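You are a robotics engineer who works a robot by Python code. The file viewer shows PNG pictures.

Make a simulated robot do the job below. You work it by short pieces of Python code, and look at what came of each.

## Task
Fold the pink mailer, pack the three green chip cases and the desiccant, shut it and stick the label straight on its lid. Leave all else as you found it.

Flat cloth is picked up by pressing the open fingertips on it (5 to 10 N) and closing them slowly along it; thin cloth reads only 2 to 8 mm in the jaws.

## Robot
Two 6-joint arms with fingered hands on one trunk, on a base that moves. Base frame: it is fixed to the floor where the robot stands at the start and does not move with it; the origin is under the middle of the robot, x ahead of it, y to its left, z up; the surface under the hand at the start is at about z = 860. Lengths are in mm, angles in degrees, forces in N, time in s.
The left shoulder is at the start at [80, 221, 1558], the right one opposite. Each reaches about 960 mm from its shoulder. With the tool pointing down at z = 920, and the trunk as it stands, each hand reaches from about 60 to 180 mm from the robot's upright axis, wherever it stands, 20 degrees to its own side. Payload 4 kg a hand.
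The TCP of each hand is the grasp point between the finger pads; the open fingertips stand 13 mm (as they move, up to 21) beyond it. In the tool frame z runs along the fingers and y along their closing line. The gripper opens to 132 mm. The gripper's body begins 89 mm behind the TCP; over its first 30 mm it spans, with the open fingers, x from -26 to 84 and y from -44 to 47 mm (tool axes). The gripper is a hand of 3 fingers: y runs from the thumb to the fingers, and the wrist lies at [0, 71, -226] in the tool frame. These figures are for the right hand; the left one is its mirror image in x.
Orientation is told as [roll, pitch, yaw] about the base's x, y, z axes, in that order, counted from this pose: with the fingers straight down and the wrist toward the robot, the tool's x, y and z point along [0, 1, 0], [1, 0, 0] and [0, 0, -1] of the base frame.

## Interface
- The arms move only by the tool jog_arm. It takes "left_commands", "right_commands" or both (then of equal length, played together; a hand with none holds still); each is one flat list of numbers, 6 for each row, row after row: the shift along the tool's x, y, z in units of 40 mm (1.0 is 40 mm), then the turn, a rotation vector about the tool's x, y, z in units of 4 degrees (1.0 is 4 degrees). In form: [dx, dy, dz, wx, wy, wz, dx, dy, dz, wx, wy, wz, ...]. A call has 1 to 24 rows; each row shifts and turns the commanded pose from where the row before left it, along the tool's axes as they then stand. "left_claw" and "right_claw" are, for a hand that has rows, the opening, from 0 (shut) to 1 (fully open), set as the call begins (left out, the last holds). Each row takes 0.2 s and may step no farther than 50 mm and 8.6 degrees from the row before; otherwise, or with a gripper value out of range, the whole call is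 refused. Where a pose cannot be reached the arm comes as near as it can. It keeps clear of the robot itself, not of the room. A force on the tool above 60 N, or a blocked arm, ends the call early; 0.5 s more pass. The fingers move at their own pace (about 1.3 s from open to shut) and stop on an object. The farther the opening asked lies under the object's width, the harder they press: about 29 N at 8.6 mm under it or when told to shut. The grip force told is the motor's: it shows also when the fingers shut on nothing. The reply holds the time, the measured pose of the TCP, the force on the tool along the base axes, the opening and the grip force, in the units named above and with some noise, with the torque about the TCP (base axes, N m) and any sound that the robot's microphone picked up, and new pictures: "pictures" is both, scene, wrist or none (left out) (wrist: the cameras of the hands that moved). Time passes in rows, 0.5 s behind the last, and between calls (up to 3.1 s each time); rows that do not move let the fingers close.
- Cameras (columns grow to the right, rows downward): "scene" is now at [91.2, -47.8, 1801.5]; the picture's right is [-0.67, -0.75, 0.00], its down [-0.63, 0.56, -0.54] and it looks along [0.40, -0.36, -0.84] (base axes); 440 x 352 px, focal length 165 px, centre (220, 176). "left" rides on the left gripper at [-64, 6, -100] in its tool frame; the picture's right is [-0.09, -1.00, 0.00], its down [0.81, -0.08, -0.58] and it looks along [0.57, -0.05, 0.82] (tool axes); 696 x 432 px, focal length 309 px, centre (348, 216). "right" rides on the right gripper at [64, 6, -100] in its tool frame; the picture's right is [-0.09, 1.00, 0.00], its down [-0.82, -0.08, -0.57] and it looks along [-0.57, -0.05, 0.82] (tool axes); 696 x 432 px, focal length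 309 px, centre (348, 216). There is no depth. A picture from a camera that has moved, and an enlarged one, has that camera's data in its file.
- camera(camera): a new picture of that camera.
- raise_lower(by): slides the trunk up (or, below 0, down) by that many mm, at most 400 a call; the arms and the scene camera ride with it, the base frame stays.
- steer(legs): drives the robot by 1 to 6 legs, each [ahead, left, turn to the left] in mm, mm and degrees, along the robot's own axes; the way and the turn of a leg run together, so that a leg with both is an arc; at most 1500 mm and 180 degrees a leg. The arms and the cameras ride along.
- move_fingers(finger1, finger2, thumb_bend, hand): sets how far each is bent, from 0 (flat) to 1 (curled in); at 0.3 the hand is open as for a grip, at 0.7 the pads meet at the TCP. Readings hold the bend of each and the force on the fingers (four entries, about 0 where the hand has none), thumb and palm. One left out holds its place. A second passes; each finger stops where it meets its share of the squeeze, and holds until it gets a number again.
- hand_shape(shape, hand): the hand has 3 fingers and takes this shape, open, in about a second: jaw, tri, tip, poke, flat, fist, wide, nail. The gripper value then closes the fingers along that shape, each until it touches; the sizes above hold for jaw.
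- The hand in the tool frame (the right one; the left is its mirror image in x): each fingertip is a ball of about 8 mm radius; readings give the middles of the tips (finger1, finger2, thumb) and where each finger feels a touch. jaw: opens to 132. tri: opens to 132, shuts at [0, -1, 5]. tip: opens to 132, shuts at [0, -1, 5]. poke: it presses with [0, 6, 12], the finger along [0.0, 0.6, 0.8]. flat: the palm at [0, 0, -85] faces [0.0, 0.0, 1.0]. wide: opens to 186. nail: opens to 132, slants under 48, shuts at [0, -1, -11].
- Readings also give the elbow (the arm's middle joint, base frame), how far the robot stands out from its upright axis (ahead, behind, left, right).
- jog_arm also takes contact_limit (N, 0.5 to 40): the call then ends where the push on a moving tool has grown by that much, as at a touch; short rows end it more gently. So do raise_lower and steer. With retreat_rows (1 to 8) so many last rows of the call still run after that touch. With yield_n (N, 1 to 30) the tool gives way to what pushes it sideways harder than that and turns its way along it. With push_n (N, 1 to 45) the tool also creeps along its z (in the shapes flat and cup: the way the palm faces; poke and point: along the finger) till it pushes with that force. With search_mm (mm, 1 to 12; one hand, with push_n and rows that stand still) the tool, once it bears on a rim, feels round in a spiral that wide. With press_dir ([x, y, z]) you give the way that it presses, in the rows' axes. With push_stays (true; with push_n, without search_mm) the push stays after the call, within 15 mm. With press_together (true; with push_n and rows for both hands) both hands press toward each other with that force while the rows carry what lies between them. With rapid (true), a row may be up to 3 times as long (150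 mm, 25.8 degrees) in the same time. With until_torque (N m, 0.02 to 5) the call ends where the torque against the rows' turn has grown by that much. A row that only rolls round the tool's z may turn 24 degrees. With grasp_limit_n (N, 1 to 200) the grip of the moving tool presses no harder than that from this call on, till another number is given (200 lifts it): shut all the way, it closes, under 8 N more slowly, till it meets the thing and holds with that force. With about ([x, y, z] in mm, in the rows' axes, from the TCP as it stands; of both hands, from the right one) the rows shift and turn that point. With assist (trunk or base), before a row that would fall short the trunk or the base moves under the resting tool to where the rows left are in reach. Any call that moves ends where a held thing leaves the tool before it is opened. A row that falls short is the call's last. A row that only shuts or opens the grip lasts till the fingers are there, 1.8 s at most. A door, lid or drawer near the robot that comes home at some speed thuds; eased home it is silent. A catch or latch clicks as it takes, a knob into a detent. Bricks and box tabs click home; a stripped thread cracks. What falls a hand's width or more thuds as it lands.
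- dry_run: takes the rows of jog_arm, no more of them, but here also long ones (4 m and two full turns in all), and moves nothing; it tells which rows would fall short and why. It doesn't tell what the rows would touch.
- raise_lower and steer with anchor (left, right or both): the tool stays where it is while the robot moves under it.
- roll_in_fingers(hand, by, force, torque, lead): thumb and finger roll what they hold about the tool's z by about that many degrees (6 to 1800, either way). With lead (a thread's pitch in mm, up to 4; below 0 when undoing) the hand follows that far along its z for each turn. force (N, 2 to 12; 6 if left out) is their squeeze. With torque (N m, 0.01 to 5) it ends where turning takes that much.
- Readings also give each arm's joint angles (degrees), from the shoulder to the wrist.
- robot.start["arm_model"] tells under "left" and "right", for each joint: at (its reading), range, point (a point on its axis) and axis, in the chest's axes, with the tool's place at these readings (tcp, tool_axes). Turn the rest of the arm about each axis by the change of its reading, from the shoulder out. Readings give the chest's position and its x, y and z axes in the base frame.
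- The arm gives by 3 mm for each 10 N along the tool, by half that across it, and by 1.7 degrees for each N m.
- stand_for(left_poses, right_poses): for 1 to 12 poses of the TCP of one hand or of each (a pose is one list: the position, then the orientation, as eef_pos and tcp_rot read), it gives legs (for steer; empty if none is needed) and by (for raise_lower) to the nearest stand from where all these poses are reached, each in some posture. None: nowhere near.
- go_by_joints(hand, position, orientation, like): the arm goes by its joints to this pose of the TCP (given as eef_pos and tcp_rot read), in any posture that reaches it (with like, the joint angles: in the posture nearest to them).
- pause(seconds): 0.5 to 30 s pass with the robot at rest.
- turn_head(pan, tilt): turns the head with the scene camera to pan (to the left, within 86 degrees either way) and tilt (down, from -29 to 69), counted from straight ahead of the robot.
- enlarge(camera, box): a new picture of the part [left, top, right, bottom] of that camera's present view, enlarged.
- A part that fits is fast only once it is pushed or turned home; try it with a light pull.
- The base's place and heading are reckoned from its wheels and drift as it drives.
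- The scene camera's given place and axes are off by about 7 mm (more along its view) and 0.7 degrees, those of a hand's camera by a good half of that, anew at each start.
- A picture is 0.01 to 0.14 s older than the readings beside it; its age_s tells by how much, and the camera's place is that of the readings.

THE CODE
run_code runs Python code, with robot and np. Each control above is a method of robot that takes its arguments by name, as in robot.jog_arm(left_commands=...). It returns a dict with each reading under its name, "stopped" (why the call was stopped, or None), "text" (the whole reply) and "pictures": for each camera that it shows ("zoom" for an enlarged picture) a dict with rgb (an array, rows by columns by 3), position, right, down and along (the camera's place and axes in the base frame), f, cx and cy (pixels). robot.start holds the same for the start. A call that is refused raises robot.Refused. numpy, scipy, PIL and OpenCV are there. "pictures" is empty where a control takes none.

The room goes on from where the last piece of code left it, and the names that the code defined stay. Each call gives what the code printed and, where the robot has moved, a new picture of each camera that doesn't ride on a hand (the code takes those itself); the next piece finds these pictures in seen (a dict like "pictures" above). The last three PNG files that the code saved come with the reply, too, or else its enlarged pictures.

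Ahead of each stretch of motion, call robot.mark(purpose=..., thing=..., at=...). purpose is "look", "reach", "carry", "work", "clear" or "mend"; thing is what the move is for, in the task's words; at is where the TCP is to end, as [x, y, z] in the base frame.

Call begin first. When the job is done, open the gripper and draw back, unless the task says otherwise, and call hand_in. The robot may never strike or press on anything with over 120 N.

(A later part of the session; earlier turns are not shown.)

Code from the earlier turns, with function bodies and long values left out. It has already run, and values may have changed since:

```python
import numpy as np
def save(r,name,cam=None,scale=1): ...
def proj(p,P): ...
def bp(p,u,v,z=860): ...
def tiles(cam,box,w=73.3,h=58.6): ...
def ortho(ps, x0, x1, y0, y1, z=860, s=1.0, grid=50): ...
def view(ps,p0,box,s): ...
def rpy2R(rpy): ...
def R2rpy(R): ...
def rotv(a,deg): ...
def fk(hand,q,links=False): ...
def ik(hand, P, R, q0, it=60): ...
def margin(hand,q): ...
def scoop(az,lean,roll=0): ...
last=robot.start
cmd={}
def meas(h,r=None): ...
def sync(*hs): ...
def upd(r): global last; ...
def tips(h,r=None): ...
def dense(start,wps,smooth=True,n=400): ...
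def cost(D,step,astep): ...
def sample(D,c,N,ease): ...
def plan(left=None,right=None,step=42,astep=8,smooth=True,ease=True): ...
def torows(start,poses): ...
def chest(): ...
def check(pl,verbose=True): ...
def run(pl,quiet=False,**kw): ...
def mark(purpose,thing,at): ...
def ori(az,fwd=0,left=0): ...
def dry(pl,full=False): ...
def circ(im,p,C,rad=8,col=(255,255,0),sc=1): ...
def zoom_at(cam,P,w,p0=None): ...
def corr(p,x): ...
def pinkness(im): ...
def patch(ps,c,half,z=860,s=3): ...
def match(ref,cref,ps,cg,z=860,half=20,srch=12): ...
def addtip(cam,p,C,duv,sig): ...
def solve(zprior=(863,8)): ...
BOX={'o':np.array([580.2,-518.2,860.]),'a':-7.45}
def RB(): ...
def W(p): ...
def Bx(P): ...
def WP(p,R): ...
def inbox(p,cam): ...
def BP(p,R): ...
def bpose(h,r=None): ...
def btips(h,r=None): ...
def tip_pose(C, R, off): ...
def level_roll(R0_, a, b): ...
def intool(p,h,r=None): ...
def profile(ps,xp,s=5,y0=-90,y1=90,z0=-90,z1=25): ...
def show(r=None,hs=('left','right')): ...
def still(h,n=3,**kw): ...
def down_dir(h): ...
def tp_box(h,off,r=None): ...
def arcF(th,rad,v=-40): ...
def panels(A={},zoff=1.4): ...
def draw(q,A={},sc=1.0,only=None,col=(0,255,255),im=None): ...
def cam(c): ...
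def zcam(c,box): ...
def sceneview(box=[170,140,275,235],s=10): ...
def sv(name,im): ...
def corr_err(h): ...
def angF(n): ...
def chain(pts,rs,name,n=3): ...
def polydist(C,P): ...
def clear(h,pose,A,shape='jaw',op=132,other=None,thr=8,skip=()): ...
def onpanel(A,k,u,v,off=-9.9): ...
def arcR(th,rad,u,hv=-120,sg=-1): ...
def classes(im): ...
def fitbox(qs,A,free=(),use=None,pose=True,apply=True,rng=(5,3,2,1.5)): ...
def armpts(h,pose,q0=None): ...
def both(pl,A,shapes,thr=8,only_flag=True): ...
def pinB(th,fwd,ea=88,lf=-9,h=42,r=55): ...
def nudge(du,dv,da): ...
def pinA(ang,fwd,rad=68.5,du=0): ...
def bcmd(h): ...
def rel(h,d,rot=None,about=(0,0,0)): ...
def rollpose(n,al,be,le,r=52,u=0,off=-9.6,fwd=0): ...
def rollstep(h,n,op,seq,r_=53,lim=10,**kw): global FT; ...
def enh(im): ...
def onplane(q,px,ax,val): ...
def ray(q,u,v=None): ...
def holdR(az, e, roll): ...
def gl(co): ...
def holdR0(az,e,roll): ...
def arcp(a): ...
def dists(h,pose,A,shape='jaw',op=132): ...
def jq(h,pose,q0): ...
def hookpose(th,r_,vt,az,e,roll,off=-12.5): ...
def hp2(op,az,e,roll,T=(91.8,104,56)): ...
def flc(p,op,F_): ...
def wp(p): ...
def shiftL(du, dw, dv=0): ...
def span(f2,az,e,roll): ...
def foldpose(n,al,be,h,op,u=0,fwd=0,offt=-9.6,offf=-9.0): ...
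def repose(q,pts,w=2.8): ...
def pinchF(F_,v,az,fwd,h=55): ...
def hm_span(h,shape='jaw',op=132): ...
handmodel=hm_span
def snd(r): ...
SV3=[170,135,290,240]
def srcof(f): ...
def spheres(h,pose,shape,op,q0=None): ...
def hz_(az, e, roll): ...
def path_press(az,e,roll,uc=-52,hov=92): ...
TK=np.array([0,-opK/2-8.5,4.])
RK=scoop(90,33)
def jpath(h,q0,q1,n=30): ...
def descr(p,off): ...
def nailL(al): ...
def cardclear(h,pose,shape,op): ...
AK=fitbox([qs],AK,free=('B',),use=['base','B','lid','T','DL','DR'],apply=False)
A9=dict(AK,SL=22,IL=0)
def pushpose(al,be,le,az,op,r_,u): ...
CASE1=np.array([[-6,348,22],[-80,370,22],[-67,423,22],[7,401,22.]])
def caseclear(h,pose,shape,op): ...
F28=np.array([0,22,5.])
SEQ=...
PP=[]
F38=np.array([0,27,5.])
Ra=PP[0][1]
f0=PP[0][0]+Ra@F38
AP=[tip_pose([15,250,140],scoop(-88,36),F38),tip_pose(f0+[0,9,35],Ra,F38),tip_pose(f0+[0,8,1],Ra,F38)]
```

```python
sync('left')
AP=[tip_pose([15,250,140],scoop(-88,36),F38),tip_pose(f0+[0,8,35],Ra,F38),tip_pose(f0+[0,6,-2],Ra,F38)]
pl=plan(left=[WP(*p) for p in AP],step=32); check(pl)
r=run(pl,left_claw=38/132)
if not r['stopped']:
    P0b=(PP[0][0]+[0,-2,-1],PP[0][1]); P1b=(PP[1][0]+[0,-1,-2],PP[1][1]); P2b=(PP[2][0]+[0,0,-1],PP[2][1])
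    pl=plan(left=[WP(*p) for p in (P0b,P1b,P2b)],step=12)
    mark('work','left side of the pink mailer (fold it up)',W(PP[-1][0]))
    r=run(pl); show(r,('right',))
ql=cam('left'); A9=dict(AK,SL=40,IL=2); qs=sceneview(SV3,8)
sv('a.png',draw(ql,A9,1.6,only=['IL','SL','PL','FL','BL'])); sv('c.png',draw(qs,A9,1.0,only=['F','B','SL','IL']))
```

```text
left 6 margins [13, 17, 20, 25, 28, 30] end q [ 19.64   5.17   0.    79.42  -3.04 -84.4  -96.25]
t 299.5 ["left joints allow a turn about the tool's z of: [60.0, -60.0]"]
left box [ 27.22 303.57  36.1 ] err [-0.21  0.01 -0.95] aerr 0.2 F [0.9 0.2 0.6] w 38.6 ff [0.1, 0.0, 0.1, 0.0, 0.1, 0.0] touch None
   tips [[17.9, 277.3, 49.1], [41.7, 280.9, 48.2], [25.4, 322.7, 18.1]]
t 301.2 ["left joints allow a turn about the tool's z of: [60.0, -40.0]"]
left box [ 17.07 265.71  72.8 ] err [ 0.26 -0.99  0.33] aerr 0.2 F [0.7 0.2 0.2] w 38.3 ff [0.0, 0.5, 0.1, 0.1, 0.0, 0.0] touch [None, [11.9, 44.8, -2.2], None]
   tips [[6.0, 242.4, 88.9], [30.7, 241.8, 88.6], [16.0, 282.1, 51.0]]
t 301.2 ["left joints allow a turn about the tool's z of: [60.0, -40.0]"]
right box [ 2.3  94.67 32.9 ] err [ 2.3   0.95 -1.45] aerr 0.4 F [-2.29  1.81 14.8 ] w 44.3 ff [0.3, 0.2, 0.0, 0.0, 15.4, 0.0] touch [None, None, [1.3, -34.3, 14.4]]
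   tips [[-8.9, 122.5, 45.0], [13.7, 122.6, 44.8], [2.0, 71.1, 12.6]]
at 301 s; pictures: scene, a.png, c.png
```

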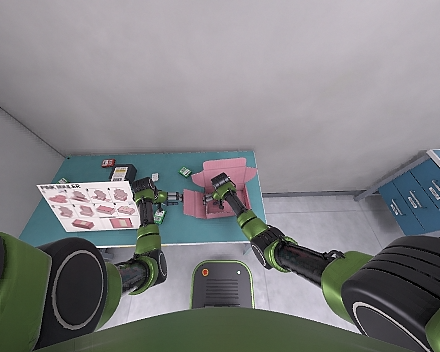

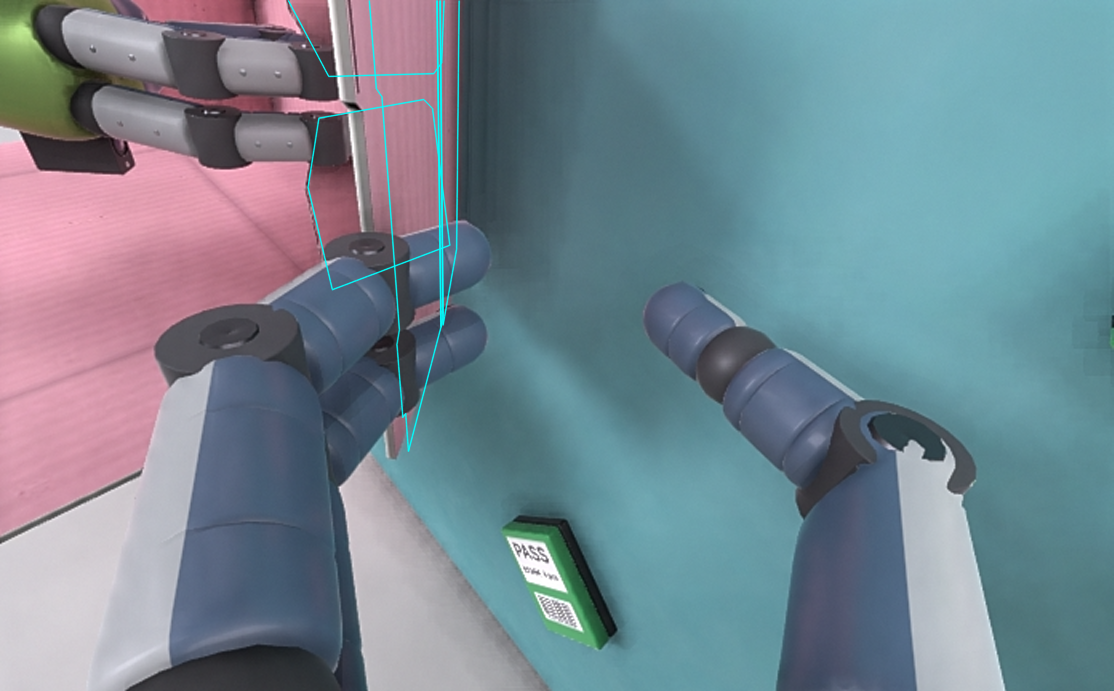

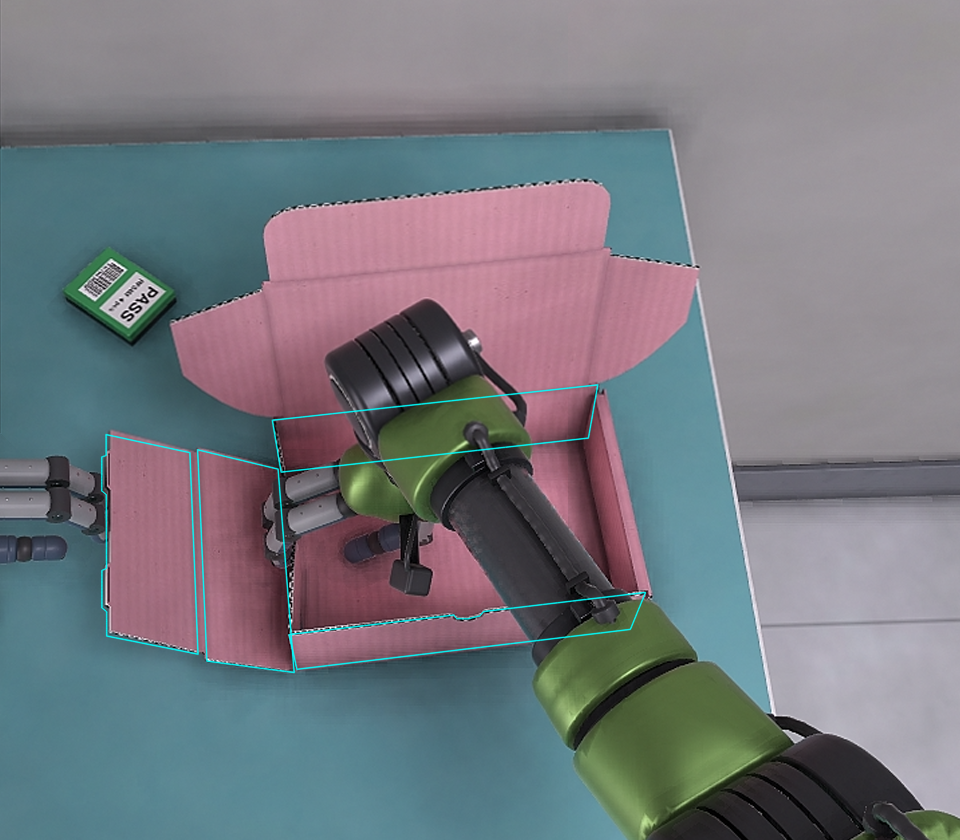

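```python
p75,_=pushpose(75,8,55,-90,38,52,0)
pl=plan(left=[WP(*p) for p in (PP[3],PP[4],p75)],step=18); check(pl)
r=run(pl); show(r,('right',))
A9=dict(AK,SL=75,IL=8)
ql=cam('left'); qs=sceneview(SV3,8); qr=cam('right')
sv('a.png',draw(qr,A9,1.6,only=['IL','SL','PL','FL','BL'])); sv('c.png',draw(qs,A9,1.0,only=['F','B','SL','IL']))
MIR=np.diag([1,-1,1.])
def hzR(az,e,roll,front=False):
    R=MIR@hz_(az,e,roll)@np.diag([-1,1,1.])
    return R@rotv([0,0,1],180) if front else R
for front in (False,True):
  for e in (12,22):
    pose=(np.array([0,-112,51.]),hzR(0,e,2,front)); 
    for q0 in (last['right_joint angles'],[-15,0,0,70,-80,-50,-140],[-15,0,0,70,-80,-50,40]):
        q,er=jq('right',pose,q0); print(front,e,'%.3f'%er,int(margin('right',q)),q.round(0))
print(last['right_joint angles'])
```

```text
left 7 margins [24, 23, 22, 22, 22, 22, 22] end q [ 11.48  -0.05   0.    91.81  14.95 -92.98 -93.74]
t 303.0 ["left joints allow a turn about the tool's z of: [70.0, -40.0]"]
left box [ -0.97 178.38 110.2 ] err [-0.97 -0.2   0.19] aerr 0.4 F [-0.5  0.3 -0.5] w 37.8 ff [0.4, 0.6, 0.1, 0.1, 0.0, 0.0] touch [[-11.9, 32.1, 10.4], [10.7, 32.7, 12.3], None]
   tips [[-13.1, 158.7, 129.9], [11.7, 158.1, 128.6], [-1.2, 190.9, 86.0]]
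t 303.0 ["left joints allow a turn about the tool's z of: [70.0, -40.0]"]
right box [ 2.3  94.67 33.  ] err [ 2.3   0.95 -1.35] aerr 0.4 F [-4.1   1.12 16.1 ] w 44.3 ff [0.2, 0.2, 0.0, 0.1, 16.1, 0.0] touch [None, None, [2.0, -34.4, 13.8]]
   tips [[-8.9, 122.4, 45.1], [13.7, 122.6, 45.0], [2.0, 71.1, 12.7]]
False 12 0.041 -77 [  20.   38.    0.   -8.   98.  -76. -249.]
False 12 0.090 -65 [  20.   27.    0.   15.   94.  -75. -237.]
False 12 0.090 -101 [  20.   27.    0.   15. -266.  -75.  123.]
False 22 0.000 -52 [  19.   15.    0.   42.   85.  -69. -225.]
False 22 0.000 -52 [  19.   15.    0.   42.   85.  -69. -225.]
False 22 0.000 -111 [  19.   15.    0.   42. -275.  -69.  135.]
True 12 0.458 -16 [  13.   26.    0.   34.   32. -132.  -56.]
True 12 0.467 -12 [  13.   47.    0.  -10.   26. -112.  -69.]
True 12 0.484 -14 [  13.   29.    0.   28.   31. -130.  -58.]
True 22 0.274 -10 [  12.   27.    0.   35.   31. -126.  -48.]
True 22 0.286 -12 [  12.   49.    0.  -10.   25. -106.  -61.]
True 22 0.318 -7 [  12.   32.    0.   24.   29. -122.  -52.]
[-29.3, 14.9, 0.0, 67.3, -6.7, -84.8, -66.8]
at 303 s; pictures: scene, a.png, c.png
```

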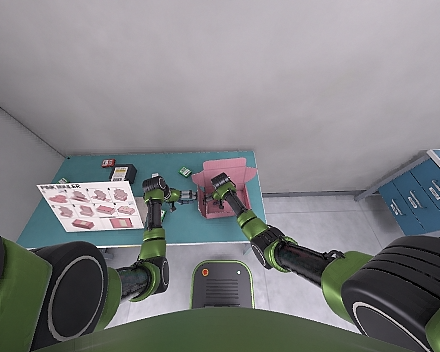

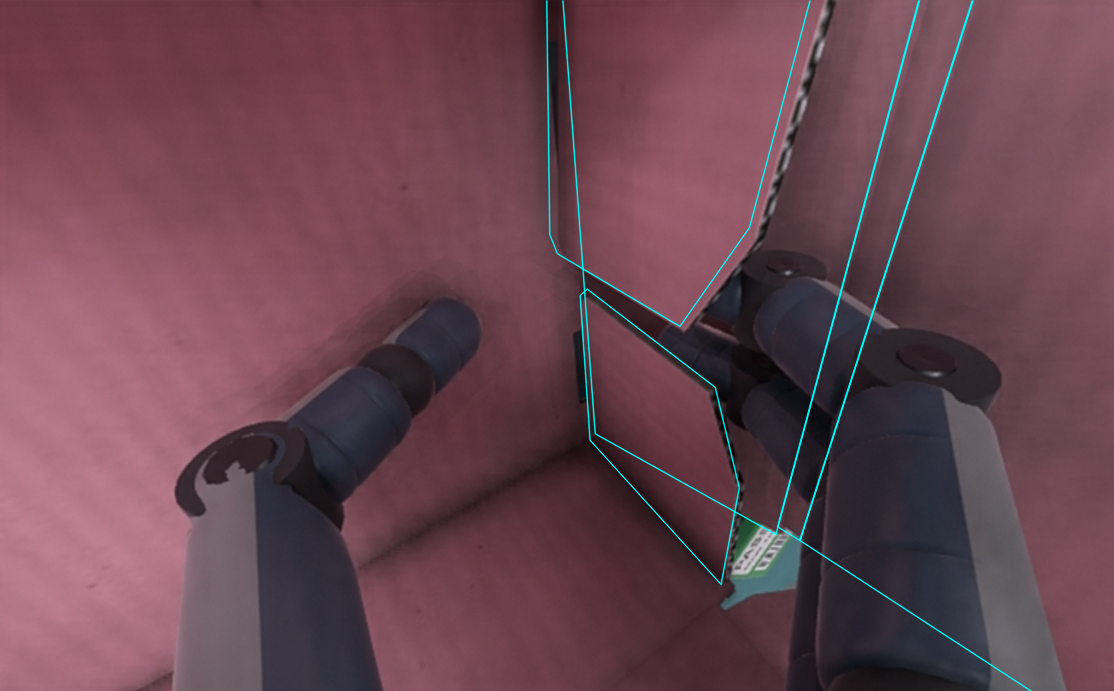

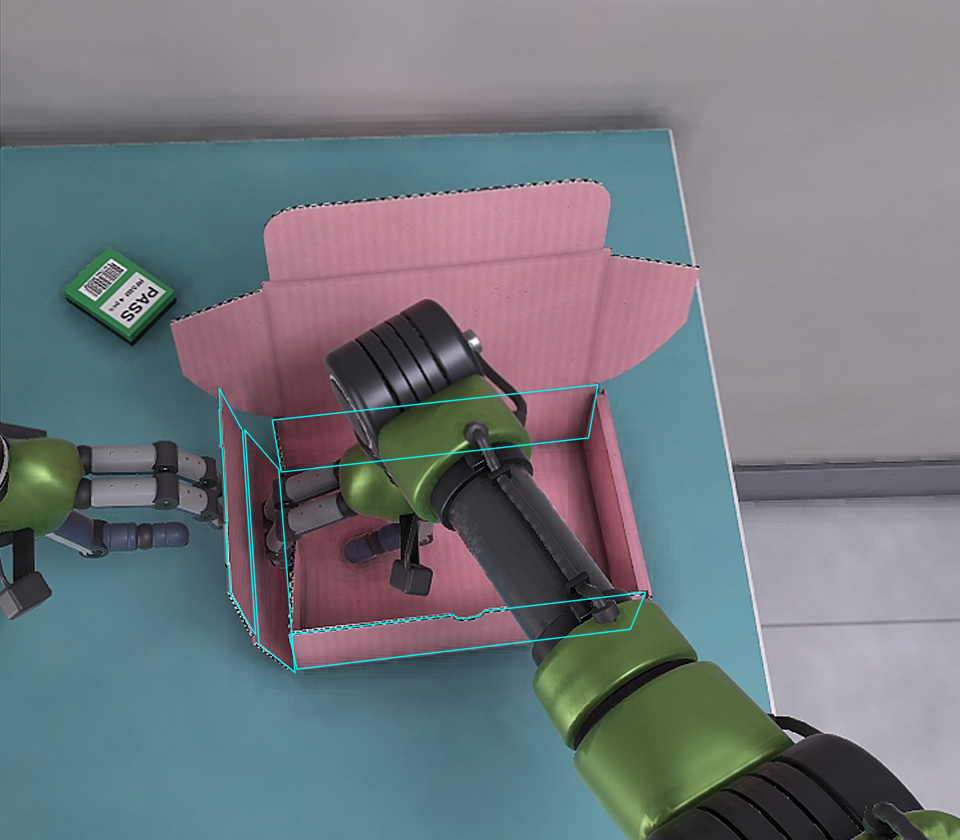

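```python
cmd['right']=WP(bpose('right')[0]+np.array([-1.5,-0.5,-4]),RK)
wR=[rel('right',[0,-1,18]),rel('right',[0,-4,44]),rel('right',[0,-60,48]),tip_pose([0,-55,30],RK,TK),tip_pose([0,-55,18],RK,TK)]
pl=plan(right=[WP(*p) for p in wR],step=30); check(pl)
both(pl,A9,{'left':('jaw',38),'right':('jaw',44)},thr=4)
mark('reach','base of the pink mailer (pin it)',pl['right'][-1][0])
r=run(pl)
if not r['stopped']:
    sync('right'); r=still('right',5,push_n=13,press_dir=down_dir('right'),push_stays=True); show(r)
qs=sceneview(SV3,8)
A9=fitbox([qs],A9,free=('B',),use=['base','B','lid','T','DL','DR','SR'],apply=False)
qr=cam('right')
sv('a.png',draw(qr,A9,1.6,only=['IL','SL','PL','FL','BL','slotL0','slotL1'])); sv('c.png',draw(qs,A9,1.0,only=['F','B','SL','IL','SR']))
```

```text
right 8 margins [28, 23, 22, 22, 23, 24, 27, 29] end q [-13.56   9.65   0.    74.79  -6.94 -85.42 -82.92]
0 {'right': ['FL-f1 -1', 'BL-f2 -5']} L-R f1tip f1 39
t 305.4 ["right joints allow a turn about the tool's z of: [270.0, -80.0]"]
right box [ -2.6  -31.31  34.6 ] err [-2.6   0.29 -3.37] aerr 0.3 F [-0.  -1.  -0.3] w 43.7 ff [0.1, 0.1, 0.1, 0.0, 0.0, 0.1] touch None
   tips [[-13.8, -3.6, 46.9], [9.4, -4.0, 46.4], [-3.0, -54.8, 14.2]]
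t 307.0 ["right joints allow a turn about the tool's z of: [270.0, -80.0]"]
left box [ -1.17 178.08 110.3 ] err [-1.17 -0.5   0.29] aerr 0.4 F [-0.09  0.2  -0.02] w 37.9 ff [0.0, 0.0, 0.1, 0.1, 0.4, 0.0] touch None
   tips [[-13.4, 158.4, 130.0], [10.9, 158.0, 129.4], [-1.6, 191.2, 84.5]]
right box [ -1.31 -32.82  29.7 ] err [ 1.29 -1.51 -4.9 ] aerr 0.5 F [-2.15 -2.75  8.71] w 41.0 ff [0.1, 0.0, 0.1, 0.1, 14.6, 0.0] touch [None, None, [0.0, -28.6, 14.1]]
   tips [[-12.5, -5.0, 41.8], [10.7, -5.3, 41.2], [-1.5, -53.4, 11.4]]
fit n [100] rms 0.98 pose [ 0.81 -1.78  1.63] {'B': 84.2}
at 307 s; pictures: scene, a.png, c.png
```

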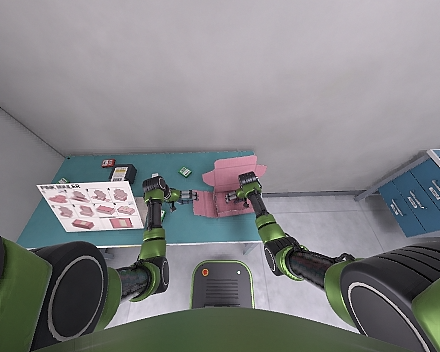

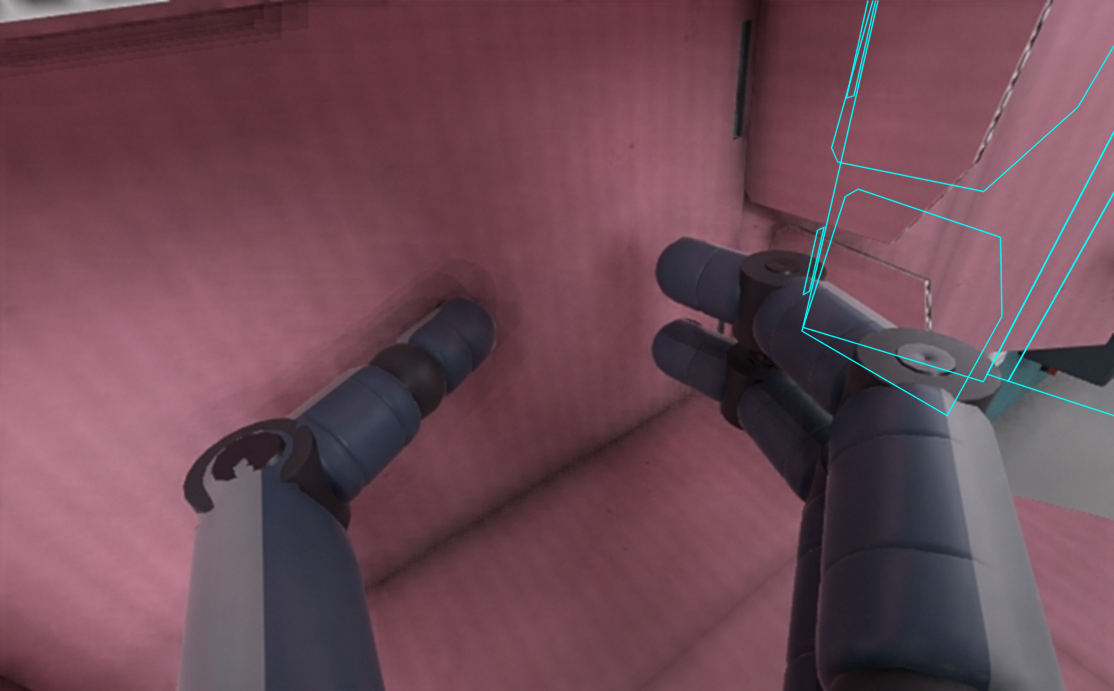

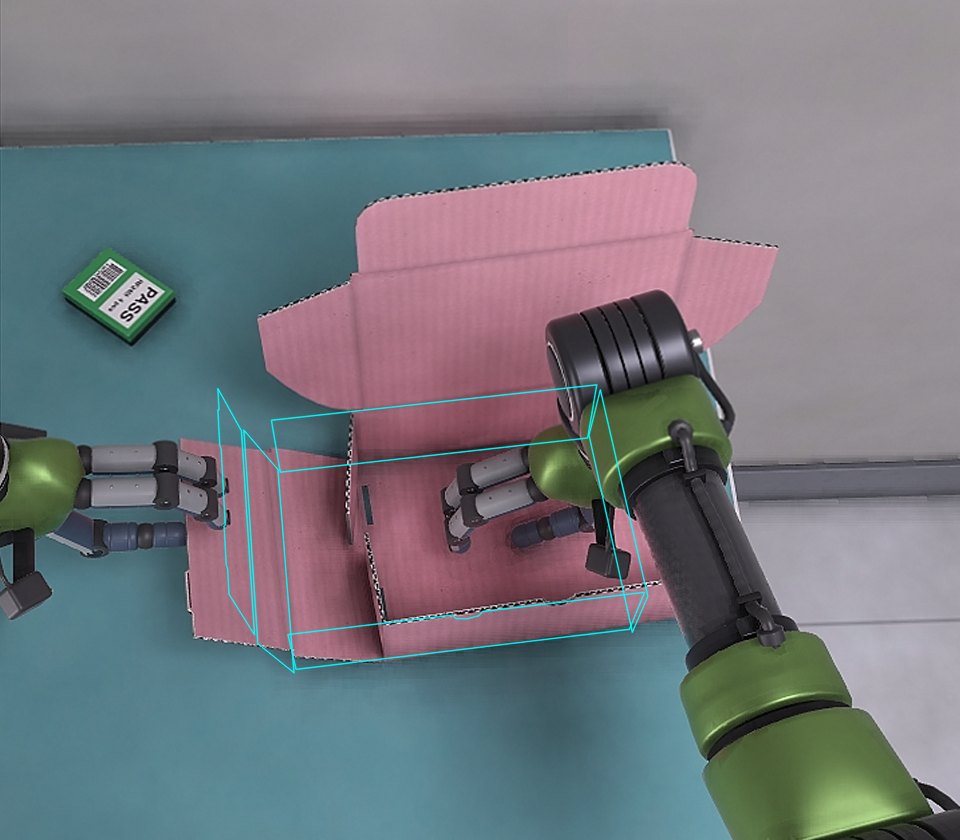

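```python
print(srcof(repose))
for px in ((384,659),(365,487),(370,523),(386,622)): print(onplane(qs,px,2,2.0).round(1))
print(onplane(qs,(386,622),2,74).round(1),onplane(qs,(660,583),2,74).round(1))
BOX['o']=W([3,-66,0]); BOX['a']+=1.5
SV3=[170,135,290,240]
qs=sceneview(SV3,8); A9=dict(AK,SL=38,IL=2,FL=84,BL=84)
A9=fitbox([qs],A9,free=('B',),use=['base','B','lid','T','DL','DR'],apply=True,rng=(9,6,4,3,2,1.5))
qs=sceneview(SV3,8); ql=cam('left'); qr=cam('right')
sv('a.png',draw(qr,A9,1.6,only=['IL','SL','PL','FL','BL','slotL0','slotL1'])); sv('b.png',draw(ql,A9,1.6,only=['IL','SL','PL','FL','BL'])); sv('c.png',draw(qs,A9,1.0,only=['F','B','SL','IL','SR','lid','T','FL','BL']))
print(BOX)
```

```text
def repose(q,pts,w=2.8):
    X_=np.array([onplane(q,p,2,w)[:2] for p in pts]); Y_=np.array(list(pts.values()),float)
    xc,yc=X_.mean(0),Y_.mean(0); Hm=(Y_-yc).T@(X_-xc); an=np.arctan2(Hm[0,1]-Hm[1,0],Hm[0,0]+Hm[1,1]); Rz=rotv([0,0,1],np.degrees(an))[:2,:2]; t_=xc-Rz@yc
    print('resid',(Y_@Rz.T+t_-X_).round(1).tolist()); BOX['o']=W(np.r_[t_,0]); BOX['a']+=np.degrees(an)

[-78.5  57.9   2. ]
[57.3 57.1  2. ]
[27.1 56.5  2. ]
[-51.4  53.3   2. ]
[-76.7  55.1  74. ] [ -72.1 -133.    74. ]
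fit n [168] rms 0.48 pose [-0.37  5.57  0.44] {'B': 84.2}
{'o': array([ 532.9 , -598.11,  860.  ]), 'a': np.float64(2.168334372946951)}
at 307 s; pictures: a.png, b.png, c.png
```

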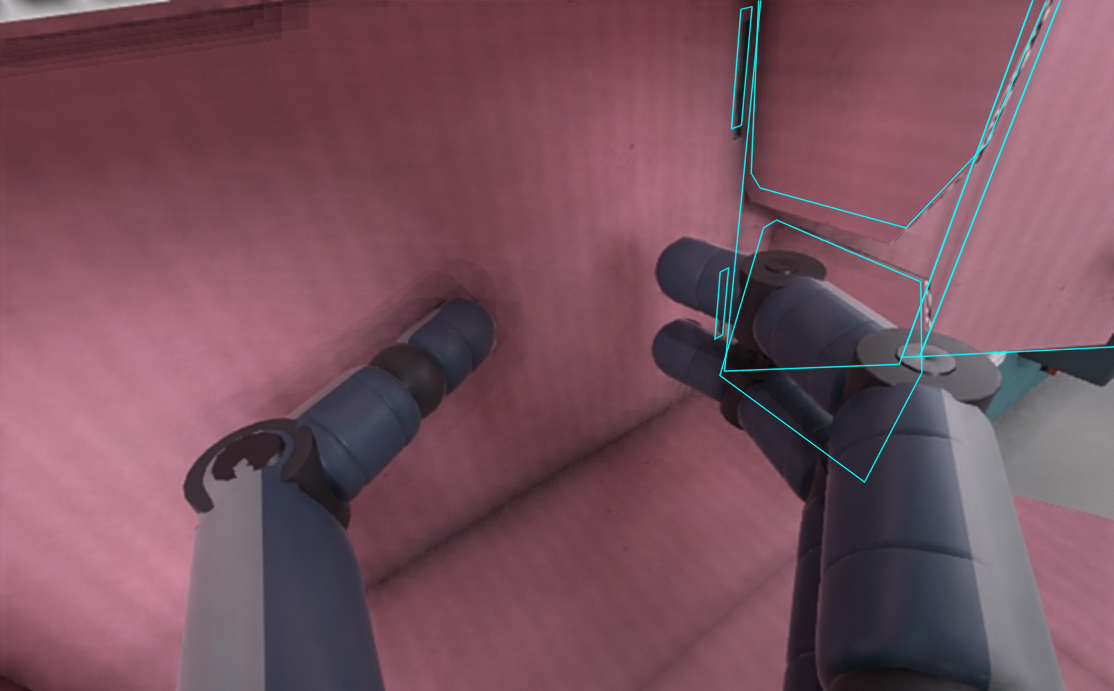

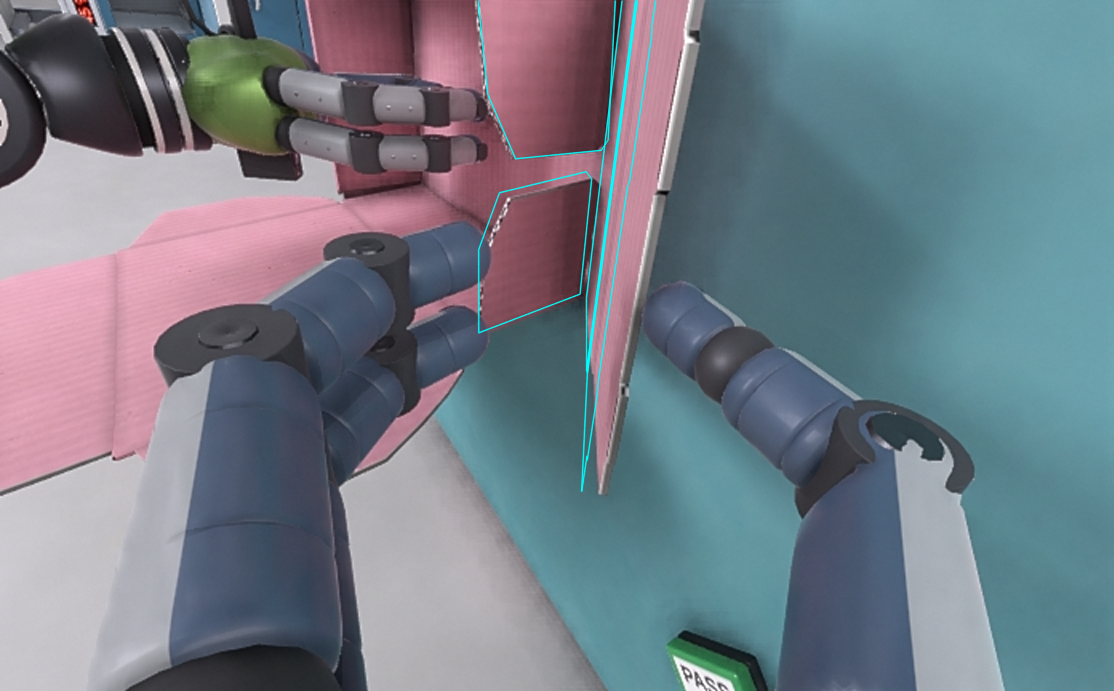

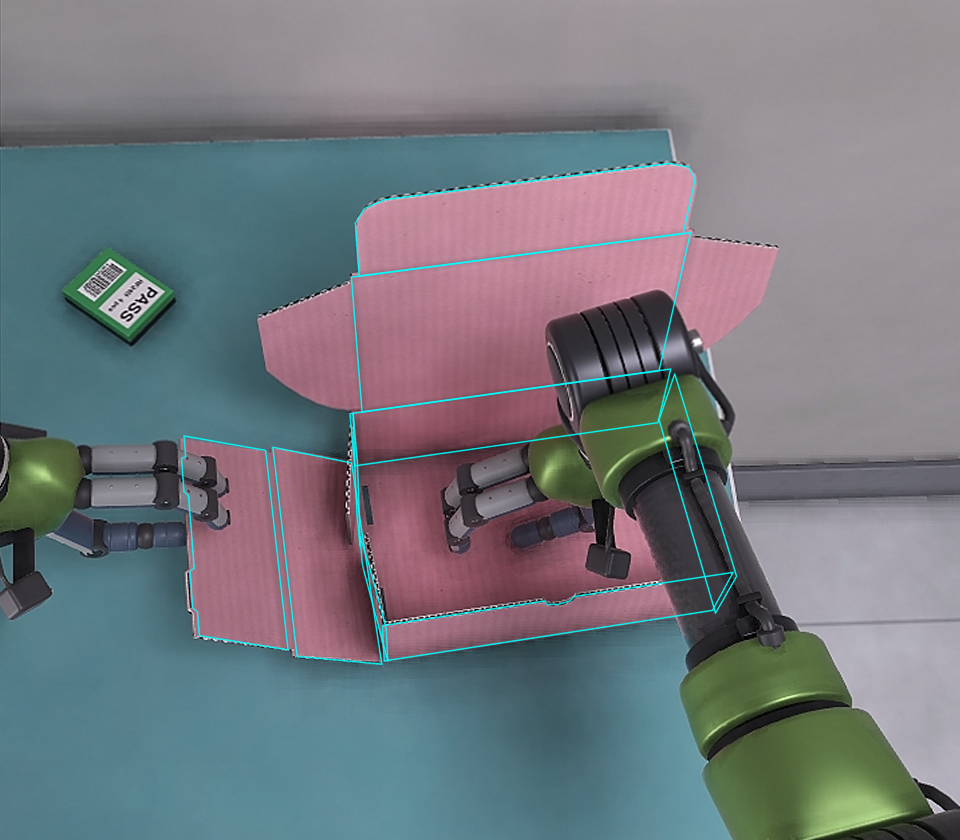

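```python
A9.update(SL=36,IL=0,FL=86,BL=81); CASE1w=np.array([[523,-187,882],[449,-165,882],[462,-112,882],[536,-134,882.]]); CASE1=Bx(CASE1w)
print(btips('left'),btips('right'))
SEQ=[(36,0,50,-90,38,68,0),(46,2,52,-90,38,61,0),(58,5,54,-90,38,55,0),(72,8,55,-90,38,52,0),(84,9,55,-90,38,52,0),(90.5,14,55,-90,38,52,0),(90.5,35,52,-90,38,50,0),(90.5,58,50,-90,38,46,0),(90.5,80,48,-90,38,42,0)]
PP=[]
for s_ in SEQ:
    p,off=pushpose(*s_); PP.append(p); q,e=jq('left',p,last['left_joint angles'])
    print(s_[:3],off,'finger',(p[0]+p[1]@F38).round(0),'thumb',(p[0]+p[1]@np.array([0,-27.5,4])).round(0),int(margin('left',q)),cardclear('left',p,'jaw',38),clear('left',p,dict(A9,SL=s_[0],IL=s_[1]),'jaw',38,thr=8))
for al,be,h_ in [(90.5,90,60),(90.5,100,56),(90.5,113,51),(90.5,125,44),(90.5,137,36),(90.5,146,28),(90.5,152,24)]:
    p,r_,le=foldpose('L',al,be,h_,38); q,e=jq('left',p,last['left_joint angles'])
    print((al,be,h_),'r %.0f lean %.0f'%(r_,le),'finger',(p[0]+p[1]@F38).round(0),int(margin('left',q)),clear('left',p,dict(A9,SL=al,IL=be),'jaw',38,thr=5))
p=(np.array([0,119,26.]),scoop(-90,0)); q,e=jq('left',p,last['left_joint angles']); print(q.round(0),e)
```

```text
[[ -8.43 219.26 130.  ]
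 [ 15.84 218.08 129.39]
 [  4.46 251.62  84.53]] [[-13.09  55.92  41.77]
 [ 10.08  54.79  41.24]
 [ -3.73   7.16  11.42]]
(36, 0, 50) -11.75 finger [  0. 251.  79.] thumb [ -0. 286.  38.] 28 ('arm', 73) ['IL-f2 -0']
(46, 2, 52) -12.0 finger [  0. 229.  96.] thumb [ -0. 264.  54.] 26 ('arm', 89) ['IL-f1 -0']
(58, 5, 54) -9.0 finger [  0. 199. 114.] thumb [ -0. 232.  71.] 25 ('arm', 113) ['IL-f1 -0']
(72, 8, 55) -8.5 finger [  0. 166. 127.] thumb [ -0. 198.  83.] 24 ('arm', 142) ['IL-f1tip -0']
(84, 9, 55) -8.5 finger [  0. 138. 133.] thumb [ -0. 170.  89.] 24 ('arm', 170) ['IL-f1tip -0']
(90.5, 14, 55) -8.5 finger [  0. 118. 134.] thumb [ -0. 150.  90.] 25 ('arm', 189) ['IL-f1tip -0']
(90.5, 35, 52) -8.5 finger [  0.  99. 127.] thumb [ -0. 133.  84.] 25 ('arm', 216) ['SL-thtip 4', 'PL-thtip 3', 'IL-f1tip -0']
(90.5, 58, 50) -8.5 finger [  0.  85. 112.] thumb [ -0. 121.  71.] 27 ('arm', 234) ['FL-thtip 5', 'BL-th 4', 'SL-thtip -7', 'PL-th -6', 'IL-f1tip -0']
(90.5, 80, 48) -8.5 finger [ 0. 79. 95.] thumb [ -0. 116.  55.] 29 ('arm', 246) ['FL-th -6', 'BL-th 0', 'SL-th -9', 'PL-th 6', 'IL-f1tip -0']
(90.5, 90, 60) r 33 lean 29 finger [ 0. 85. 88.] 16 ['FL-thtip 1', 'BL-thtip 1', 'SL-thtip -0', 'IL-f2tip -0']
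(90.5, 100, 56) r 33 lean 26 finger [ 0. 84. 81.] 16 ['FL-thtip -1', 'BL-thtip 0', 'SL-thtip -0', 'IL-f1tip -0']
(90.5, 113, 51) r 34 lean 22 finger [ 0. 82. 72.] 14 ['FL-thtip -1', 'BL-thtip -0', 'SL-thtip -0', 'IL-f1tip -0']
(90.5, 125, 44) r 37 lean 19 finger [ 0. 82. 63.] 14 ['FL-thtip -1', 'BL-thtip -1', 'SL-thtip -0', 'IL-f1tip 0']
(90.5, 137, 36) r 44 lean 14 finger [ 0. 80. 50.] 12 ['FL-thtip -1', 'BL-thtip -2', 'SL-thtip -0', 'IL-f1tip 0']
(90.5, 146, 28) r 54 lean 7 finger [ 0. 79. 36.] 11 ['FL-thtip -1', 'BL-thtip -2', 'SL-thtip -0', 'IL-f1tip 0']
(90.5, 152, 24) r 64 lean -2 finger [ 0. 79. 23.] 9 ['FL-thtip -1', 'BL-thtip -3', 'SL-thtip -1', 'IL-f1tip 0']
[ -31.   19.    0.   59.  -30. -105.  -50.] 1.7980817887656226e-05
at 307 s; pictures: none, as the robot has not moved
```

```python
cmd['right']=WP(bpose('right')[0]+np.array([-1,1,-3]),bcmd('right')[1])
wR=[rel('right',[0,0,15]),tip_pose([0,-30,26],RK,TK),tip_pose([0,-55,21],RK,TK)]
Ra=PP[0][1]; f0=PP[0][0]+Ra@F38
wL_=[tip_pose([3,246,131],scoop(-91,54),F38),tip_pose([0,266,106],scoop(-90,51),F38),tip_pose(f0+[0,9,-3],Ra,F38)]
pl=plan(left=[WP(*p) for p in wL_],right=[WP(*p) for p in wR],step=26); check(pl)
both(pl,A9,{'left':('jaw',38),'right':('jaw',44)},thr=5)
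mark('mend','left side of the pink mailer',pl['left'][-1][0])
r=run(pl)
if not r['stopped']:
    sync('right'); p1=WP(*rel('right',[0,0,-4]))
    r=run({'right':[p1]*6},push_n=13,press_dir=down_dir('right'),push_stays=True)
ql=cam('left'); qs=sceneview(SV3,8)
sv('b.png',draw(ql,A9,1.6,only=['IL','SL','PL','FL','BL'])); sv('c.png',draw(qs,A9,1.0,only=['F','B','SL','IL','SR','lid','T','FL','BL']))
```

```text
left 5 margins [21, 20, 23, 26, 28] end q [ 15.7   -0.38   0.    85.44   9.96 -86.45 -97.39]
right 5 margins [29, 28, 29, 29, 30] end q [ -5.92  10.13   0.    74.69  -7.04 -84.64 -92.48]
t 309.4 ["left joints allow a turn about the tool's z of: [60.0, -50.0]", "right joints allow a turn about the tool's z of: [80.0, -70.0]"]
left box [ -1.   280.05  55.8 ] err [-1.   -0.78 -2.52] aerr 0.2 F [ 0.68 -0.63 -0.5 ] w 37.2 ff [0.0, 0.1, 0.1, 0.0, 0.1, 0.0] touch None
   tips [[-13.3, 258.9, 73.8], [11.0, 258.5, 73.2], [-1.3, 295.2, 31.2]]
right box [  2.13 -31.09  39.6 ] err [ 2.13  0.51 -1.37] aerr 0.3 F [-0.08  0.5   0.1 ] w 43.3 ff [0.0, 0.0, 0.0, 0.0, 0.0, 0.0] touch None
   tips [[-9.0, -3.3, 51.8], [14.2, -3.7, 51.4], [2.1, -53.9, 18.2]]
t 311.2 ["right joints allow a turn about the tool's z of: [280.0, -70.0]"]
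right box [  3.38 -32.44  30.3 ] err [ 1.25 -1.35 -5.3 ] aerr 0.4 F [-1.48 -2.14 10.6 ] w 41.7 ff [0.0, 0.0, 0.0, 0.0, 15.4, 0.0] touch [None, None, [0.4, -28.8, 14.0]]
   tips [[-7.8, -4.6, 42.3], [15.4, -5.0, 41.9], [3.3, -53.4, 13.1]]
at 311 s; pictures: scene, b.png, c.png
```

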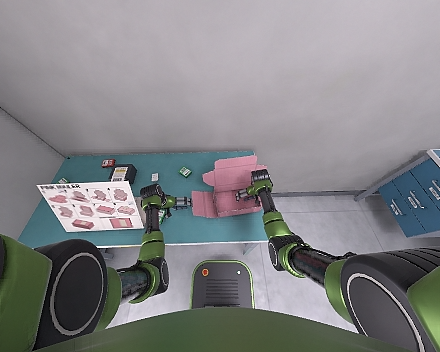

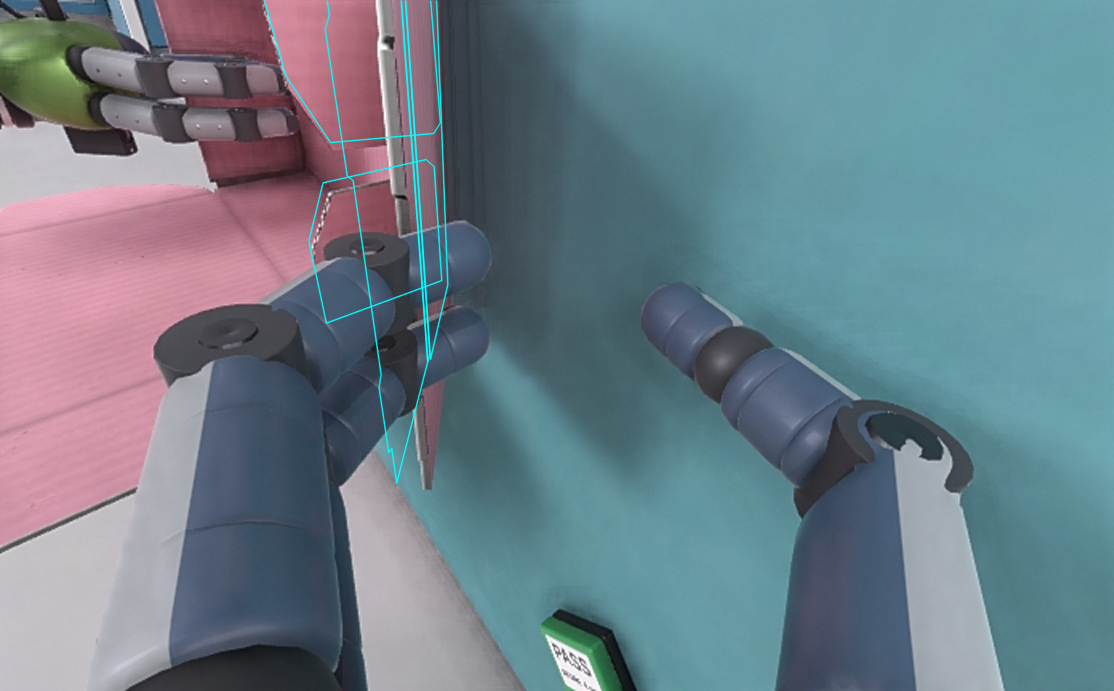

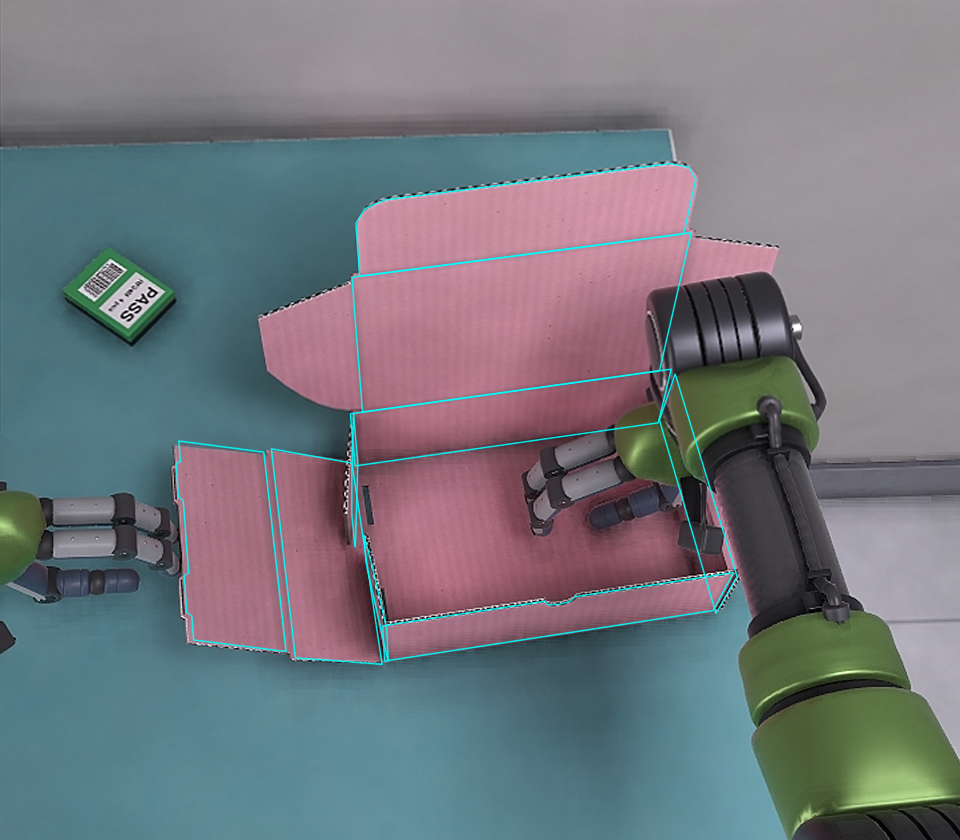

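```python
sync('left')
pa_=[pushpose(33,0,50,-90,38,69,0)[0],pushpose(44,2,52,-90,38,62,0)[0],pushpose(55,4,54,-90,38,56,0)[0]]
pl=plan(left=[WP(*p) for p in pa_],step=11)
mark('work','left side of the pink mailer (fold it up)',pl['left'][-1][0])
r=run(pl); show(r,('right',))
A9.update(SL=55,IL=4,FL=86,BL=83)
ql=cam('left'); qs=sceneview(SV3,8)
sv('b.png',draw(ql,A9,1.6,only=['IL','SL','PL','FL','BL'])); sv('c.png',draw(qs,A9,1.0,only=['F','B','SL','IL','SR','lid','T','FL','BL']))
```

```text
t 314.2 ["left joints allow a turn about the tool's z of: [70.0, -40.0]"]
left box [  0.46 228.66  93.8 ] err [0.46 1.65 2.88] aerr 0.2 F [0.71 0.37 0.1 ] w 37.2 ff [0.5, 0.2, 0.1, 0.0, 0.0, 0.0] touch [[-12.2, 42.8, -2.2], None, None]
   tips [[-11.8, 208.7, 113.2], [12.5, 208.4, 112.7], [0.2, 242.1, 68.2]]
t 314.2 ["left joints allow a turn about the tool's z of: [70.0, -40.0]"]
right box [  2.21 -29.09  33.9 ] err [ 0.08  2.   -1.7 ] aerr 0.2 F [-3.41  5.03 12.9 ] w 45.2 ff [0.0, 0.0, 0.0, 0.0, 12.9, 0.0] touch [None, None, [-0.1, -35.2, 14.1]]
   tips [[-9.0, -1.3, 46.1], [14.2, -1.7, 45.6], [2.1, -54.8, 13.2]]
at 314 s; pictures: scene, b.png, c.png
```

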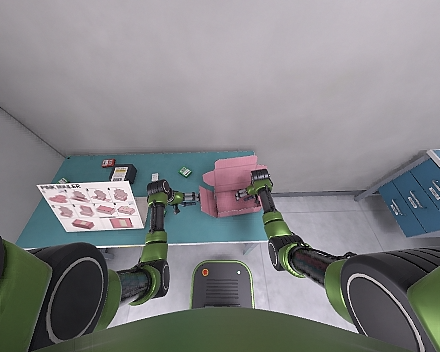

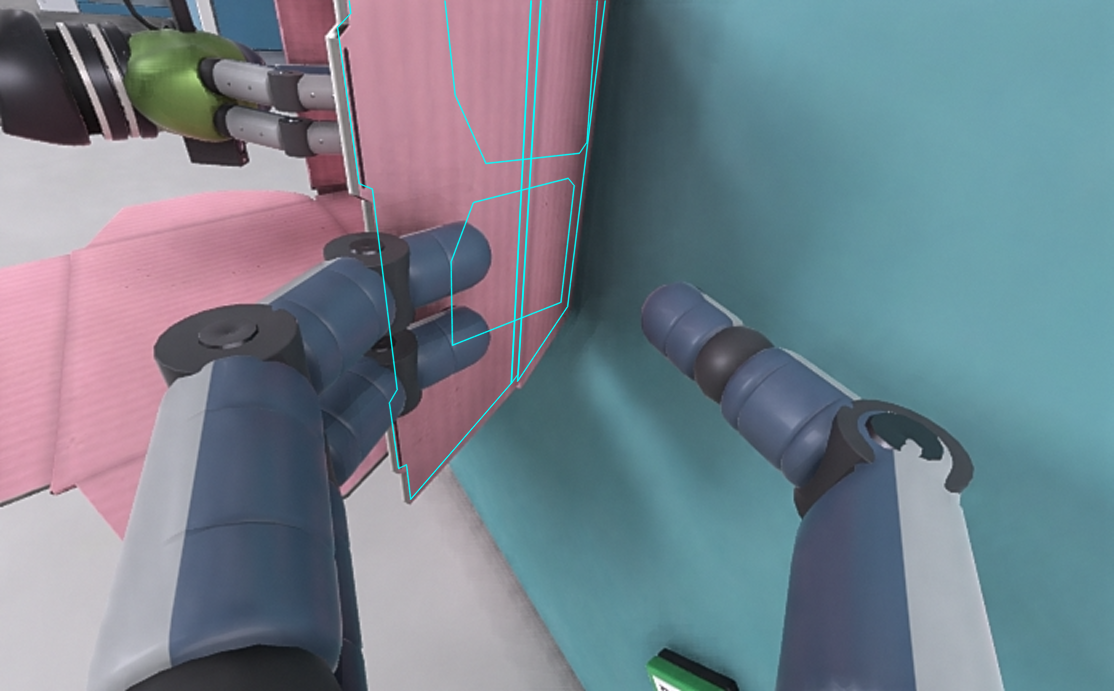

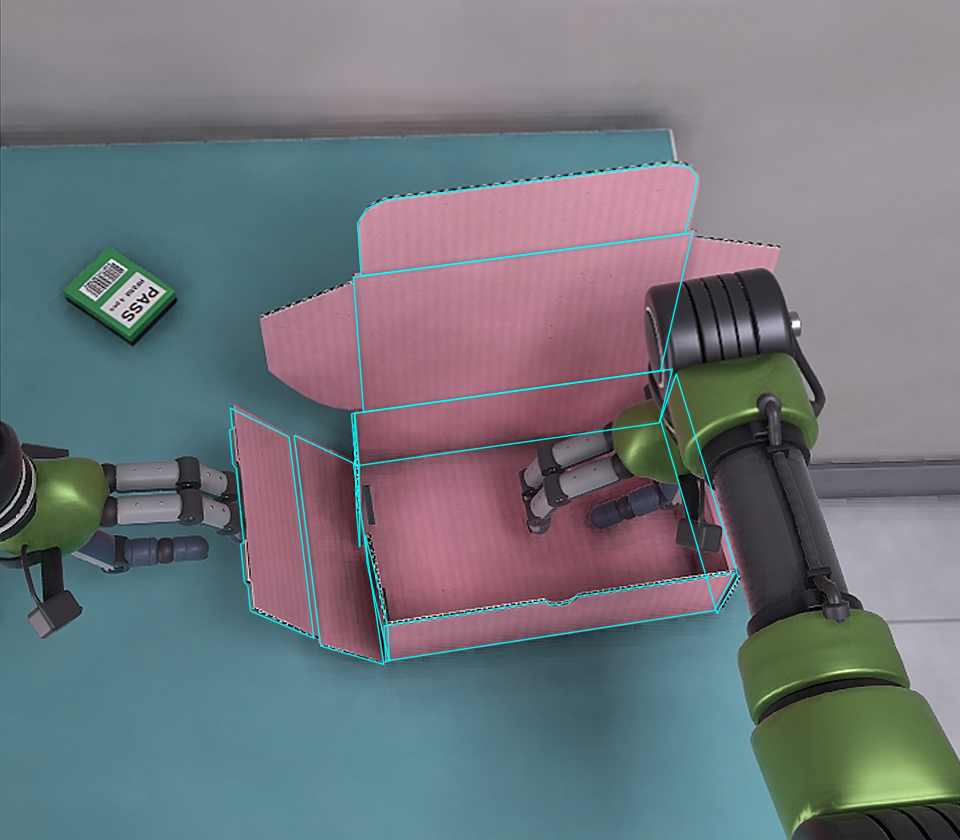

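```python
sync('left')
S1_=[pushpose(72,8,55,-90,38,52,0)[0],pushpose(84,9,54,-90,38,52,0)[0],pushpose(90.5,16,52,-90,38,50,0)[0],pushpose(90.5,36,44,-90,38,43,0)[0]]
for al,be,h_ in [(90.5,56,68),(90.5,74,64),(90.5,90,60),(90.5,102,56)]:
    p,r_,le=foldpose('L',al,be,h_,38,offt=-11); S1_.append(p); print(be,round(r_),round(le))
for p in S1_: print(p[0].round(0),(p[0]+p[1]@np.array([0,-27.5,4])).round(0),clear('left',p,{},'jaw',38,other=(bpose('right'),'jaw',44),thr=0))
pl=plan(left=[WP(*p) for p in S1_],step=13,astep=6); check(pl)
both(pl,{},{'left':('jaw',38),'right':('jaw',44)},thr=0)
mark('work','left inner wall of the pink mailer (roll it over the ears)',pl['left'][-1][0])
r=run(pl); show(r,('right',))
A9.update(SL=90,IL=102,FL=89,BL=89)
qr=cam('right'); qs=sceneview(SV3,8)
sv('b.png',draw(qr,A9,1.6,only=['IL','SL','PL','FL','BL'])); sv('c.png',draw(qs,A9,1.0,only=['F','B','SL','IL','SR','lid','T']))
```

```text
56 35 44
74 32 36
90 31 29
102 31 25
[ -0. 185. 108.] [ -0. 198.  83.] []
[ -0. 157. 114.] [ -0. 170.  90.] []
[ -0. 137. 113.] [ -0. 151.  89.] []
[ -0. 125. 105.] [ -0. 142.  83.] []
[ -0. 118.  92.] [ -0. 135.  70.] []
[ -0. 115.  85.] [ -0. 135.  66.] []
[ -0. 113.  79.] [ -0. 135.  62.] []
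[ -0. 112.  73.] [ -0. 135.  58.] []
left 15 margins [24, 24, 24, 24, 24, 24, 24, 24, 22, 22, 23, 20, 17, 15, 15] end q [-22.09   7.63   0.    84.56 -12.75 -99.84 -60.23]
t 317.7 ["left joints allow a turn about the tool's z of: [100.0, -40.0]"]
left box [ -0.51 110.61  73.  ] err [-0.51 -0.9  -0.21] aerr 0.5 F [ 1.3  -0.15  2.  ] w 37.0 ff [1.1, 1.4, 0.1, 0.0, 0.1, 0.0] touch [[-13.2, 27.0, 15.3], [9.9, 27.3, 14.6], None]
   tips [[-12.7, 83.8, 80.5], [11.8, 83.8, 79.6], [-0.8, 134.6, 56.9]]
t 317.7 ["left joints allow a turn about the tool's z of: [100.0, -40.0]"]
right box [  1.83 -30.98  32.6 ] err [-0.3   0.11 -3.  ] aerr 0.1 F [-1.75  4.07 13.2 ] w 45.2 ff [0.1, 0.0, 0.1, 0.0, 12.9, 0.0] touch [None, None, [1.3, -33.8, 14.5]]
   tips [[-9.3, -3.2, 44.8], [13.9, -3.6, 44.3], [1.7, -56.7, 11.9]]
at 318 s; pictures: scene, b.png, c.png
```

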